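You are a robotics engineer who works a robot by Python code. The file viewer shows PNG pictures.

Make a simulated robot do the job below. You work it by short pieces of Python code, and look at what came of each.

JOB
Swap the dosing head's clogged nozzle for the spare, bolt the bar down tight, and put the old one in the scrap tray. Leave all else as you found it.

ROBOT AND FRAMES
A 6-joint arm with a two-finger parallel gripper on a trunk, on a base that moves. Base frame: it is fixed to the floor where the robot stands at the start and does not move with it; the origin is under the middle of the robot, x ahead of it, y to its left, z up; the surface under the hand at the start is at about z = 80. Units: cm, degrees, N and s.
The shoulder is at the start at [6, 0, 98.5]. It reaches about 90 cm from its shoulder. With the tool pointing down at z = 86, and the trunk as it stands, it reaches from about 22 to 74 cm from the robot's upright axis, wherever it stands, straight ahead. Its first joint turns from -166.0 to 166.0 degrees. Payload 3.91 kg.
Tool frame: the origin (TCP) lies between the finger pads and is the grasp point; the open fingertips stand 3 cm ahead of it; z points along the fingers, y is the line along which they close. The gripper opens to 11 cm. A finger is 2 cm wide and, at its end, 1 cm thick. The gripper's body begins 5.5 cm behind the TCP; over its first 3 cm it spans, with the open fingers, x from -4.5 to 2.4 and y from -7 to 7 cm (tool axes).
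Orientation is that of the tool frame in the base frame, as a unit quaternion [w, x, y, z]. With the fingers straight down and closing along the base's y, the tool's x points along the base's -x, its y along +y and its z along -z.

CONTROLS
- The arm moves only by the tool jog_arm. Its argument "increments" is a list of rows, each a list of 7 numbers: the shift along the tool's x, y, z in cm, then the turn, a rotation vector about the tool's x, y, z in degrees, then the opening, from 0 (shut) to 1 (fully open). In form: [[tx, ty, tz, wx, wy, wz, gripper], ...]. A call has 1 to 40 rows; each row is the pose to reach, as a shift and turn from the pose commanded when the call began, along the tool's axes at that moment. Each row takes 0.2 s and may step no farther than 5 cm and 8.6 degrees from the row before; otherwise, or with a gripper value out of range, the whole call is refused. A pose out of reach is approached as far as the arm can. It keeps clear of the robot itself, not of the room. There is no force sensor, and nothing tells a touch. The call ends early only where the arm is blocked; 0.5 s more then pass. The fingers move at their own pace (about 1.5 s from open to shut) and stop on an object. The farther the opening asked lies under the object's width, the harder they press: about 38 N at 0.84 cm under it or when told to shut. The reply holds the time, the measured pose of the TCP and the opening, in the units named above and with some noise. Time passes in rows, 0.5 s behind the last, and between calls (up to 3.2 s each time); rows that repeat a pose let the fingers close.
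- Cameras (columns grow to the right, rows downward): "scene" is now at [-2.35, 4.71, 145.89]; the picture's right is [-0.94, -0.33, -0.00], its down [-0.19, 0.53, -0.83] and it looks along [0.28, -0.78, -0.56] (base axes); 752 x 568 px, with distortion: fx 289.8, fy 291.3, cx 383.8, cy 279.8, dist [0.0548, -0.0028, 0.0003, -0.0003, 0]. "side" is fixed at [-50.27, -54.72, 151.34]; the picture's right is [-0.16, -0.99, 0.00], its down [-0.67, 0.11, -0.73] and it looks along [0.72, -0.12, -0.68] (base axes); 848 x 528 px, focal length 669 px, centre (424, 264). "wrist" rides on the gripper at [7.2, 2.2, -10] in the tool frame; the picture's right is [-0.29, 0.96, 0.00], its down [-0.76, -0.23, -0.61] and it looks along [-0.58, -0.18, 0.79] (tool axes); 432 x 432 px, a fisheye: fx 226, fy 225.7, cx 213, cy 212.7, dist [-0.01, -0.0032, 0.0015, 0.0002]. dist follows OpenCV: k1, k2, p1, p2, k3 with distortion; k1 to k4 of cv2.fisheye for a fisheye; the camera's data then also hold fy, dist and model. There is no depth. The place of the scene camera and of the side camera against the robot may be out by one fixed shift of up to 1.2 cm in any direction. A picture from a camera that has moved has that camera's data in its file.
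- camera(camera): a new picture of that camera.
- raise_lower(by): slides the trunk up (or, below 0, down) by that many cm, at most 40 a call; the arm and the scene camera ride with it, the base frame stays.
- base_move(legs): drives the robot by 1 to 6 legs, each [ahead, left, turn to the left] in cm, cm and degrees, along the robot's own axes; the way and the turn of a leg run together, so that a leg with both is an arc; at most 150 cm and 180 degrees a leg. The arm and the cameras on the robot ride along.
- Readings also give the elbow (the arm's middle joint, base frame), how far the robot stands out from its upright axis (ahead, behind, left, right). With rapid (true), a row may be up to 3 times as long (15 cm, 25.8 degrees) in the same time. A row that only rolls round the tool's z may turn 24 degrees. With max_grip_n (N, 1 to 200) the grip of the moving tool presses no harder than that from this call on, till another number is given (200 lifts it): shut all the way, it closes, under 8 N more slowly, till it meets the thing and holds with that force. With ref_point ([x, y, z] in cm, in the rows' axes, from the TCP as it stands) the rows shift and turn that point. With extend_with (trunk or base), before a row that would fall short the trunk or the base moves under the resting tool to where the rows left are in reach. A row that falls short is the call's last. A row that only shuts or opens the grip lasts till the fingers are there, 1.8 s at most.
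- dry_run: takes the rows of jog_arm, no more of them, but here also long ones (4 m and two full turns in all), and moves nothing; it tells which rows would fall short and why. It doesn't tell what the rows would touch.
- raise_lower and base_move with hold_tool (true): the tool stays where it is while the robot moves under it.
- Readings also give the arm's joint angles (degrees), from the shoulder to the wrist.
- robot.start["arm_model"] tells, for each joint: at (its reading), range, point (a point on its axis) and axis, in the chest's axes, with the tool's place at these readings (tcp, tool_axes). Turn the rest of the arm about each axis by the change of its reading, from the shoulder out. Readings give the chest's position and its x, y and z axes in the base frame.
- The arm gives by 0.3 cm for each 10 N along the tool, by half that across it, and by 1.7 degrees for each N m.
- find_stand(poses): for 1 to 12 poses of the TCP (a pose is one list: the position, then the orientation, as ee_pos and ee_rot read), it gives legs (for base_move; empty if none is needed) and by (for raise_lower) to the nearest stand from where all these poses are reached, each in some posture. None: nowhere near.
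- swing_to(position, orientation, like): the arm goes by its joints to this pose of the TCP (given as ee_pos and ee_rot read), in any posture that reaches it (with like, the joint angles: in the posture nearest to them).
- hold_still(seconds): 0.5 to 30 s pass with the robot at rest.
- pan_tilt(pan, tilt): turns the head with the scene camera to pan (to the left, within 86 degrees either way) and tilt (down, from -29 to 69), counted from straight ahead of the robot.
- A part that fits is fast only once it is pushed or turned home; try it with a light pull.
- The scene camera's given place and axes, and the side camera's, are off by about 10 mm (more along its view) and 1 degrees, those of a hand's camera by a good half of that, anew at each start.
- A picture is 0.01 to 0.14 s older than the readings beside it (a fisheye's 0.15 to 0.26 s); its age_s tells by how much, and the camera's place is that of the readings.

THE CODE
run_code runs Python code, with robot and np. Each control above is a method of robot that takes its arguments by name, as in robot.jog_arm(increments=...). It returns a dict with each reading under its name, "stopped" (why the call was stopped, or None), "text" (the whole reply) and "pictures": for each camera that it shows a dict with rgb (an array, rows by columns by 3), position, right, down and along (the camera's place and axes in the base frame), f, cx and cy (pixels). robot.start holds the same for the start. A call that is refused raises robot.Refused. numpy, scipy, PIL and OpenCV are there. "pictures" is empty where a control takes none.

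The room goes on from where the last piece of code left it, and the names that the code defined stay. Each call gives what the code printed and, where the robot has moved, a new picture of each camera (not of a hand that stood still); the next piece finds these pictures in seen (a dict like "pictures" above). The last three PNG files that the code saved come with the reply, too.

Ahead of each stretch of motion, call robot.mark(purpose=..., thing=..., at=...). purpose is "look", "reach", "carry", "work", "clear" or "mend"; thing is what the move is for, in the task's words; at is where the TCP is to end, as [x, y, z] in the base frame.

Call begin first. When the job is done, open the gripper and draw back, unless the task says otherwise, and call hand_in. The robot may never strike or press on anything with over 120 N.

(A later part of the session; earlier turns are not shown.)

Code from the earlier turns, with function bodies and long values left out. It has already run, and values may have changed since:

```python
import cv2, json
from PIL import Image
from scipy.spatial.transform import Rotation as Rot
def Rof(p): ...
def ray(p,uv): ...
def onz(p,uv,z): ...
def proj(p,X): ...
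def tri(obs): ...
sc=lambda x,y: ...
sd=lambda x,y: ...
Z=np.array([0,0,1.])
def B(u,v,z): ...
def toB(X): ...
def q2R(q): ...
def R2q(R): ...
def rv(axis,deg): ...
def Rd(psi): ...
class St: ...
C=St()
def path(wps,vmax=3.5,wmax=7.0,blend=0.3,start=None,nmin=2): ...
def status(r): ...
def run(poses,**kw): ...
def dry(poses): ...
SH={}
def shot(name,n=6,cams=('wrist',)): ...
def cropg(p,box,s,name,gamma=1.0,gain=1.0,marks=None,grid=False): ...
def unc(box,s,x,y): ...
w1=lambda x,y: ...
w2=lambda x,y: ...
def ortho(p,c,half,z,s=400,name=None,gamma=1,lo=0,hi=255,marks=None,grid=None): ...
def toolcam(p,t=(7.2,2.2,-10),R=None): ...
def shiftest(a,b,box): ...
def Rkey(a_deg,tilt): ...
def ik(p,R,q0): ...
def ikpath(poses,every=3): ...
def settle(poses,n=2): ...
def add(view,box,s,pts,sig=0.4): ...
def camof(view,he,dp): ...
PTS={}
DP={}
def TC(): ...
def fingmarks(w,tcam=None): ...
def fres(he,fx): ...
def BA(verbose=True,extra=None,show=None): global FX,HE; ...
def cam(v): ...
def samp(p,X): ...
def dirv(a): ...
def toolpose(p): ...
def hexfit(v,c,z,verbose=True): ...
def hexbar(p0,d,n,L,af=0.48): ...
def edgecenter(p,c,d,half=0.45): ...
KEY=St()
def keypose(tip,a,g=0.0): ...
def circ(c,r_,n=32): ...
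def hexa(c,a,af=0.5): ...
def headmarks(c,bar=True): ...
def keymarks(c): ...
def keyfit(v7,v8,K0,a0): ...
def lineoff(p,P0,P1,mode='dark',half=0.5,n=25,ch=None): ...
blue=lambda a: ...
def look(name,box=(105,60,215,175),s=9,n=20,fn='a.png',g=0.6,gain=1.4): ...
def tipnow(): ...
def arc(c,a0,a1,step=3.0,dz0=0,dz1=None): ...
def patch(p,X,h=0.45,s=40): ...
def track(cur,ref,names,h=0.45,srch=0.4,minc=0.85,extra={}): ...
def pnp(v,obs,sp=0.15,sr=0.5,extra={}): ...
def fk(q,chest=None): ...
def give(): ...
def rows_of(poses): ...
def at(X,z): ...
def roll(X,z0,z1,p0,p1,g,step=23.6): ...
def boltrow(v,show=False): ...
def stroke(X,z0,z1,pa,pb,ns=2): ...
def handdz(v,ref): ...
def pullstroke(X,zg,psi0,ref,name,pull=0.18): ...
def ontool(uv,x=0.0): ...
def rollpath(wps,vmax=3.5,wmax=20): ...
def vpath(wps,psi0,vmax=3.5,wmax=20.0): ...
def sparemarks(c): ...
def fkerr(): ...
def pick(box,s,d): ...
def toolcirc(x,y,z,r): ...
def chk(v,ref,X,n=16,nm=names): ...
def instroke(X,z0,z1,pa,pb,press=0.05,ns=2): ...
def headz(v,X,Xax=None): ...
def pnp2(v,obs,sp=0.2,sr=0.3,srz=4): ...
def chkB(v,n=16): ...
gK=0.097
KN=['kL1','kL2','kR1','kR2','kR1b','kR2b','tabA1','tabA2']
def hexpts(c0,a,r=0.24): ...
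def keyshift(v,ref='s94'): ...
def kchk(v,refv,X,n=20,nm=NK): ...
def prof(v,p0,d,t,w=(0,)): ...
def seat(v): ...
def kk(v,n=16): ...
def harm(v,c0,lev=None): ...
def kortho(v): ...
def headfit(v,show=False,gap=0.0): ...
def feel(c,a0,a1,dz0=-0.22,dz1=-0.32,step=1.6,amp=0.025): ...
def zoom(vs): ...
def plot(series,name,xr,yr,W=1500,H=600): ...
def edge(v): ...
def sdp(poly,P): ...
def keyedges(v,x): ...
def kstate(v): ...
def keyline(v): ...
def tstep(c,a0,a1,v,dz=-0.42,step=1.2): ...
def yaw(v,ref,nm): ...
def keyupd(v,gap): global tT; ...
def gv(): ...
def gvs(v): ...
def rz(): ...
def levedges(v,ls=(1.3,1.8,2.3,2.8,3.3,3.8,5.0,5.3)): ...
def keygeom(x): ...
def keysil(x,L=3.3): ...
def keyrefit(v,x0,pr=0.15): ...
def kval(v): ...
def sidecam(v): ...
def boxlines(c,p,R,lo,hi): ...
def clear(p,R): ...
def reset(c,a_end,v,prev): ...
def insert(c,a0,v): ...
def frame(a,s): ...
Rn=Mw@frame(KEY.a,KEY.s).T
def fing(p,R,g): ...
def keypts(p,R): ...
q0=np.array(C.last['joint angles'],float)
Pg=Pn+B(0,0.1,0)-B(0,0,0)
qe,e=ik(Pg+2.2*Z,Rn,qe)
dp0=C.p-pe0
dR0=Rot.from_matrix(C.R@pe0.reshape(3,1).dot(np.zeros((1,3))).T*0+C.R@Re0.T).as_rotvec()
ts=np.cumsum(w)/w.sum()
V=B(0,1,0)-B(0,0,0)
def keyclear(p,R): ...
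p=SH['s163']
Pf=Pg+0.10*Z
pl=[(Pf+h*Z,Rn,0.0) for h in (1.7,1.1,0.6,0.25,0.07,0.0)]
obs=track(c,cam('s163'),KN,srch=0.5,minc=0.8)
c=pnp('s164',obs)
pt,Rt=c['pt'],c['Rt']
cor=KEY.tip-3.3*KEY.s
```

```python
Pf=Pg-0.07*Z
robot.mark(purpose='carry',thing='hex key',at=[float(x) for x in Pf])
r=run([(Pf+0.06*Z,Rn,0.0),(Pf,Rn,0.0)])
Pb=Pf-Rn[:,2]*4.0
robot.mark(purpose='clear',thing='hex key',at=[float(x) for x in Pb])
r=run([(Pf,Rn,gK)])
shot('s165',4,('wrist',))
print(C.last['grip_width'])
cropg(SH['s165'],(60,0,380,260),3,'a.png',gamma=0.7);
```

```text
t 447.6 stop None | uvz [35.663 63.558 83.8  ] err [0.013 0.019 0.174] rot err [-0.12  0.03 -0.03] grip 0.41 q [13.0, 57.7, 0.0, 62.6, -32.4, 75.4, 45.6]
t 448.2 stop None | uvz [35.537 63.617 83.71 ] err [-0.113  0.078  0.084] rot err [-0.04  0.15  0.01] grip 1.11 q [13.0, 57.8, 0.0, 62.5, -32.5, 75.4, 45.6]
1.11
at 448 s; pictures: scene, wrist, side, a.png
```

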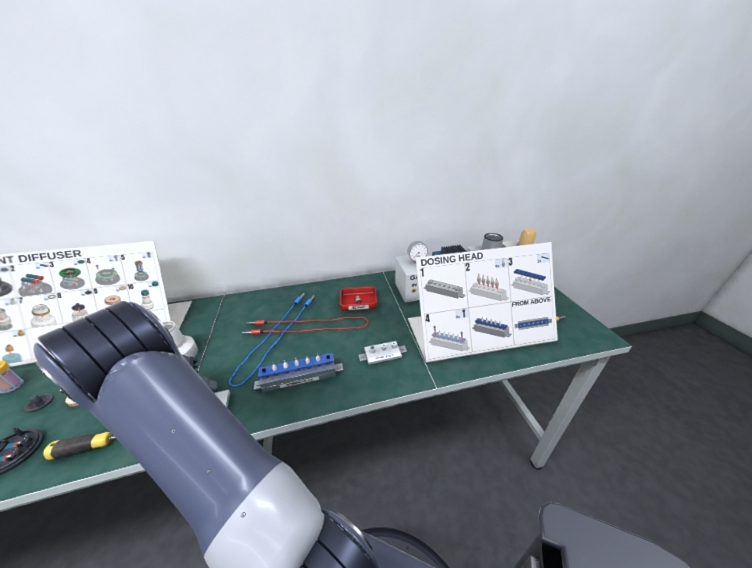

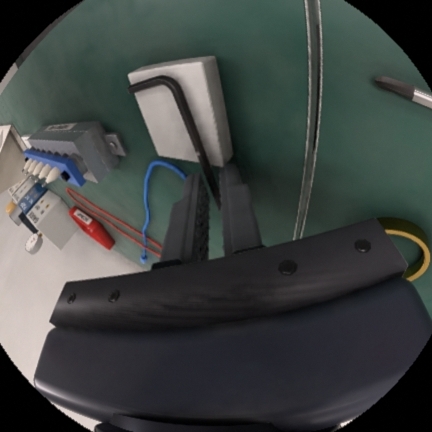

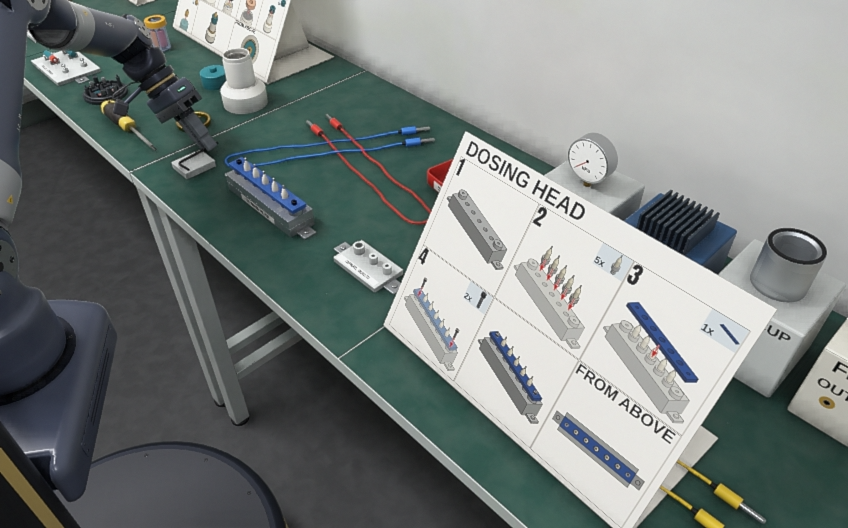

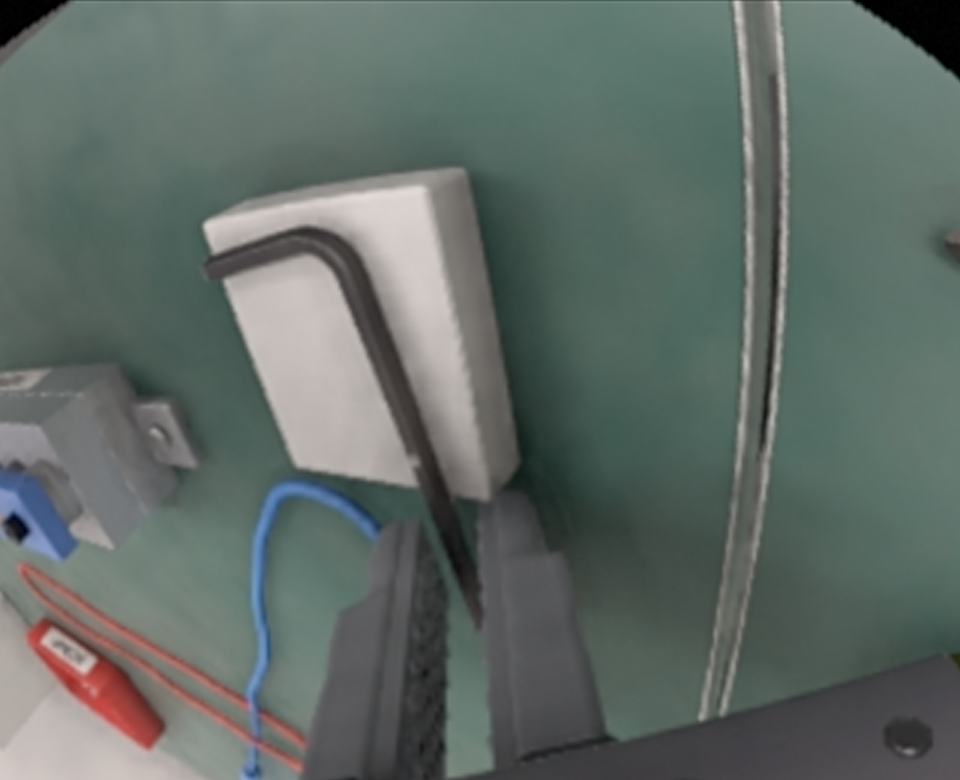

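```python
Pe=B(38,54,101)
pl=path([(Pf-Rn[:,2]*1.2,Rn,gK,0.6),(Pf-Rn[:,2]*4.5,Rn,gK,1.5),(Pf-Rn[:,2]*7.5,Rn,0.25,2.2),(Pe,Rn,1.0,2.8)])
ikpath(pl,3)
robot.mark(purpose='clear',thing='hex key',at=[float(x) for x in Pe])
r=run(pl)
shot('s166',8,('wrist','side','scene'))
cropg(SH['s166'],(0,0,432,300),2.5,'a.png',gamma=0.75)
cropg(SH['s166_side'],(160,120,420,300),4,'b.png',gamma=0.8)
cropg(SH['s166_scene'],(190,270,430,420),4.5,'c.png',gamma=0.8);
```

```text
0 [35.8 63.5 83.9] [ 13.  58.  62. -32.  76.  46.] 0.0
3 [37.4 62.8 86.5] [ 11.  56.  60. -31.  79.  45.] 0.0
6 [39.3 60.7 91.7] [  9.  52.  59. -30.  86.  44.] 0.0
9 [38.4 56.2 97.9] [  6.  42.  64. -29.  91.  44.] 0.0
11 [ 38.  54. 101.] [  4.  38.  66. -29.  94.  44.] 0.0
min [  4.  38.  57. -32.  76.  44.] max [ 13.  58.  66. -29.  94.  46.] maxstep [1. 3. 2. 0. 3. 0.]
t 451.1 stop None | uvz [ 38.02   54.002 101.17 ] err [0.02  0.002 0.17 ] rot err [-0.22  0.    0.15] grip 10.98 q [3.9, 37.8, 0.0, 65.9, -29.0, 93.7, 44.5]
at 451 s; pictures: scene, wrist, side, a.png, b.png, c.png
```

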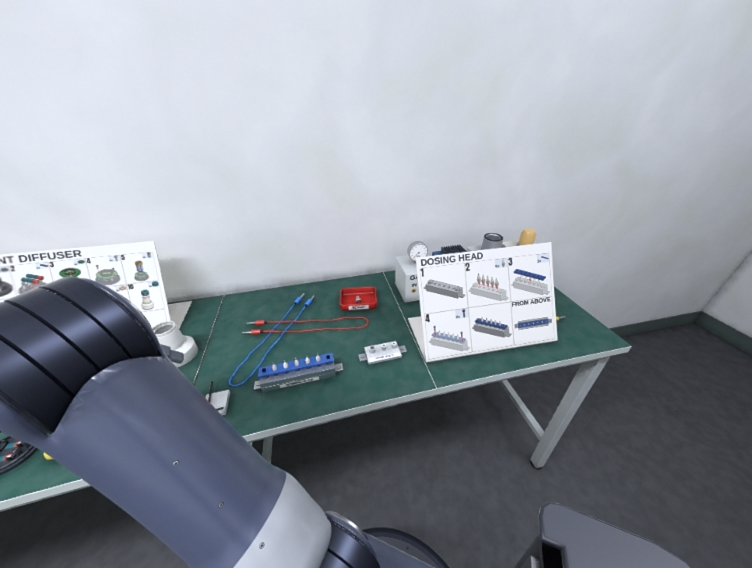

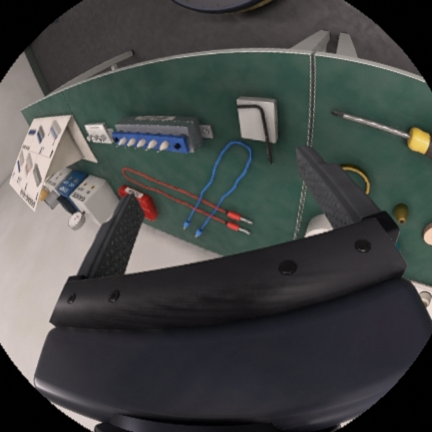

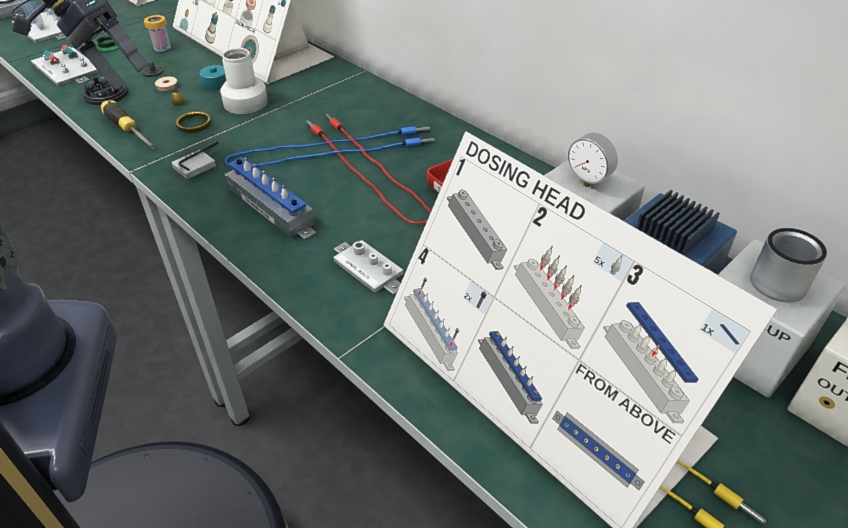

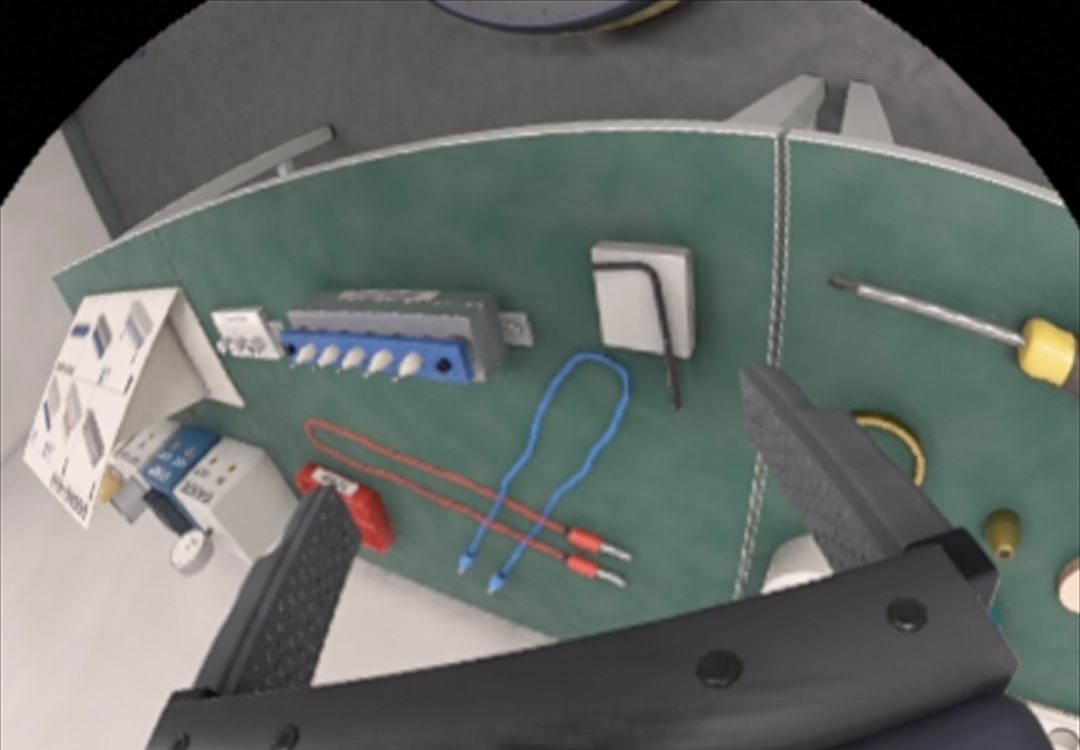

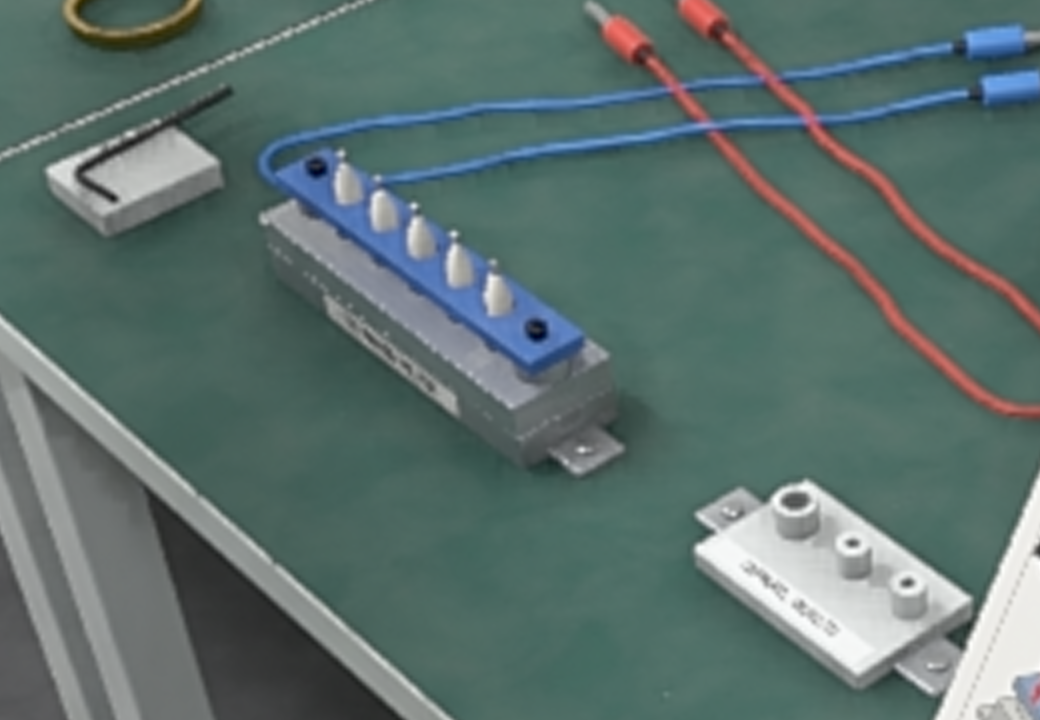

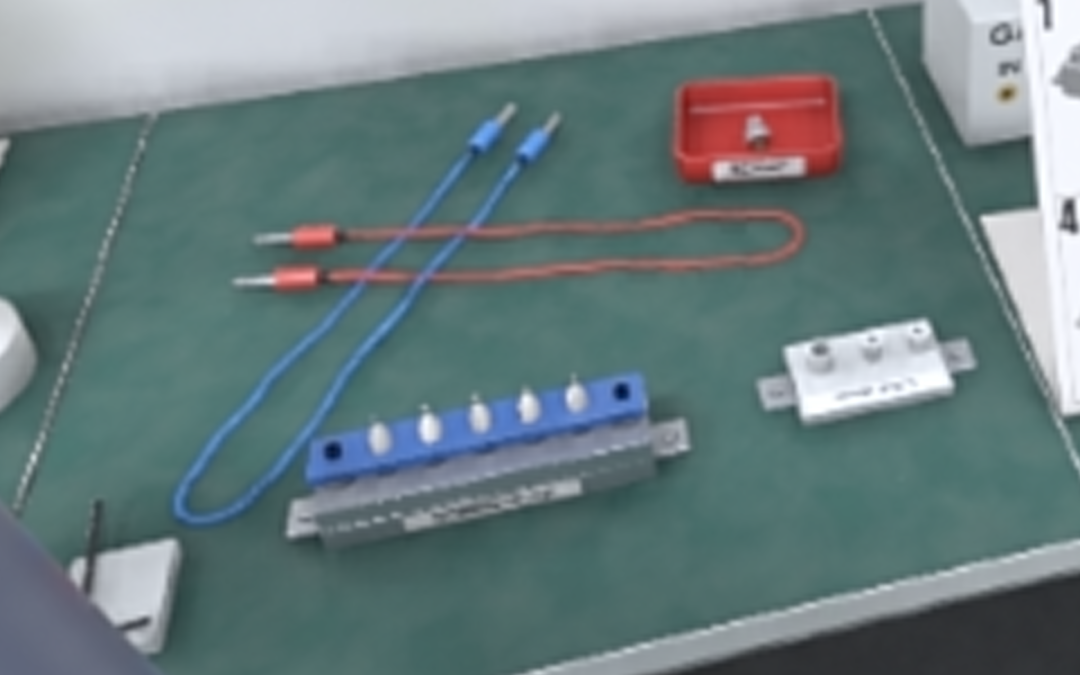

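```python
a=robot.start['pictures']['side']['rgb'].astype(np.float32);b=SH['s166_side']['f32']
a=a*(b.mean((0,1))/a.mean((0,1)))
d=np.abs(cv2.GaussianBlur(a,(0,0),1)-cv2.GaussianBlur(b,(0,0),1)).max(2)
Image.fromarray(np.clip(d*4,0,255).astype(np.uint8)).save('a.png')
A=cropg({'rgb':robot.start['pictures']['side']['rgb']},(160,130,420,300),4,None,gamma=0.8)
Bb=cropg(SH['s166_side'],(160,130,420,300),4,None,gamma=0.8)
Image.fromarray(np.vstack([A,Bb])).save('b.png')
Image.fromarray(robot.start['pictures']['side']['rgb']).save('c.png')
```

```text
at 451 s; pictures: a.png, b.png, c.png
```

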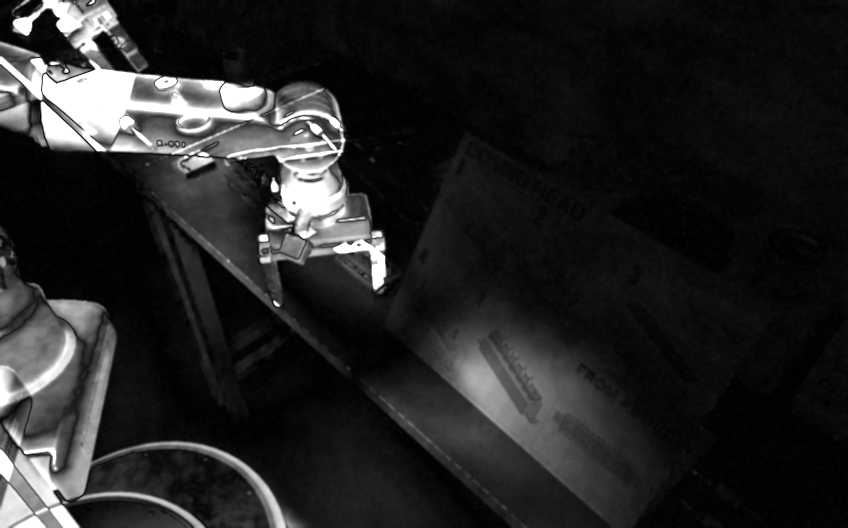

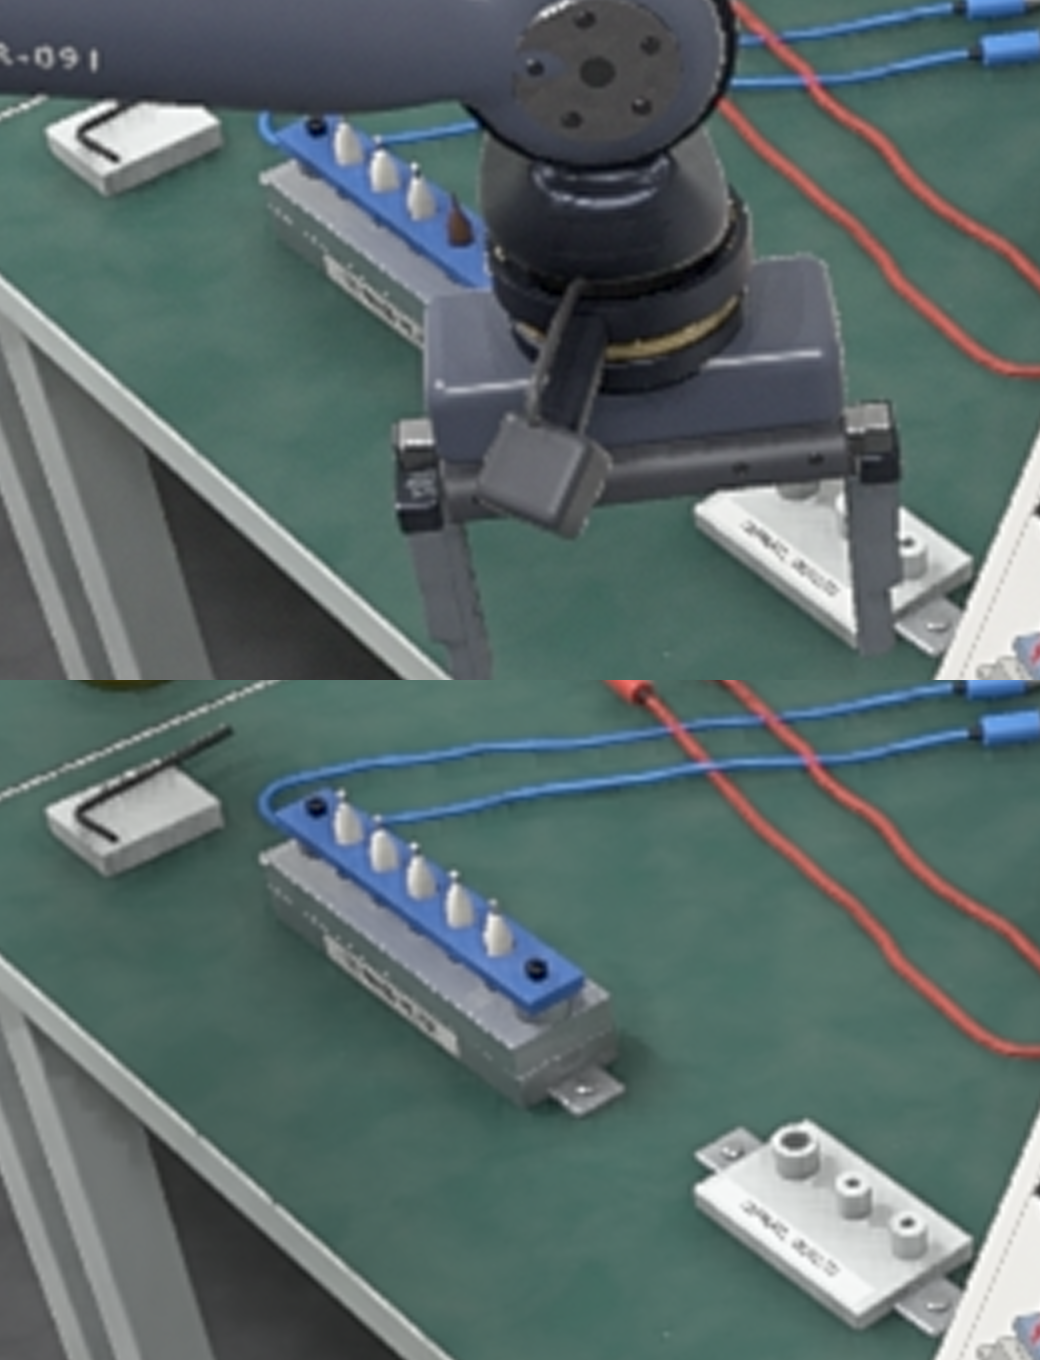

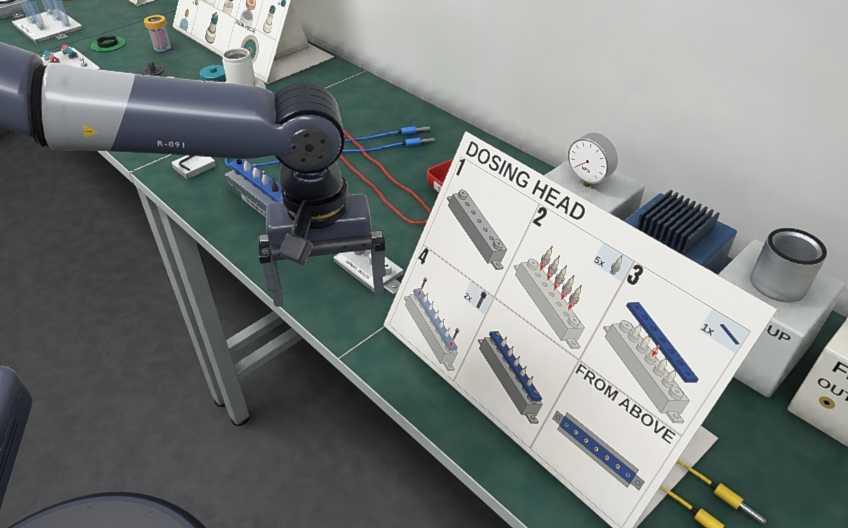

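Request:
hand_in()

```text
Handed in.
```

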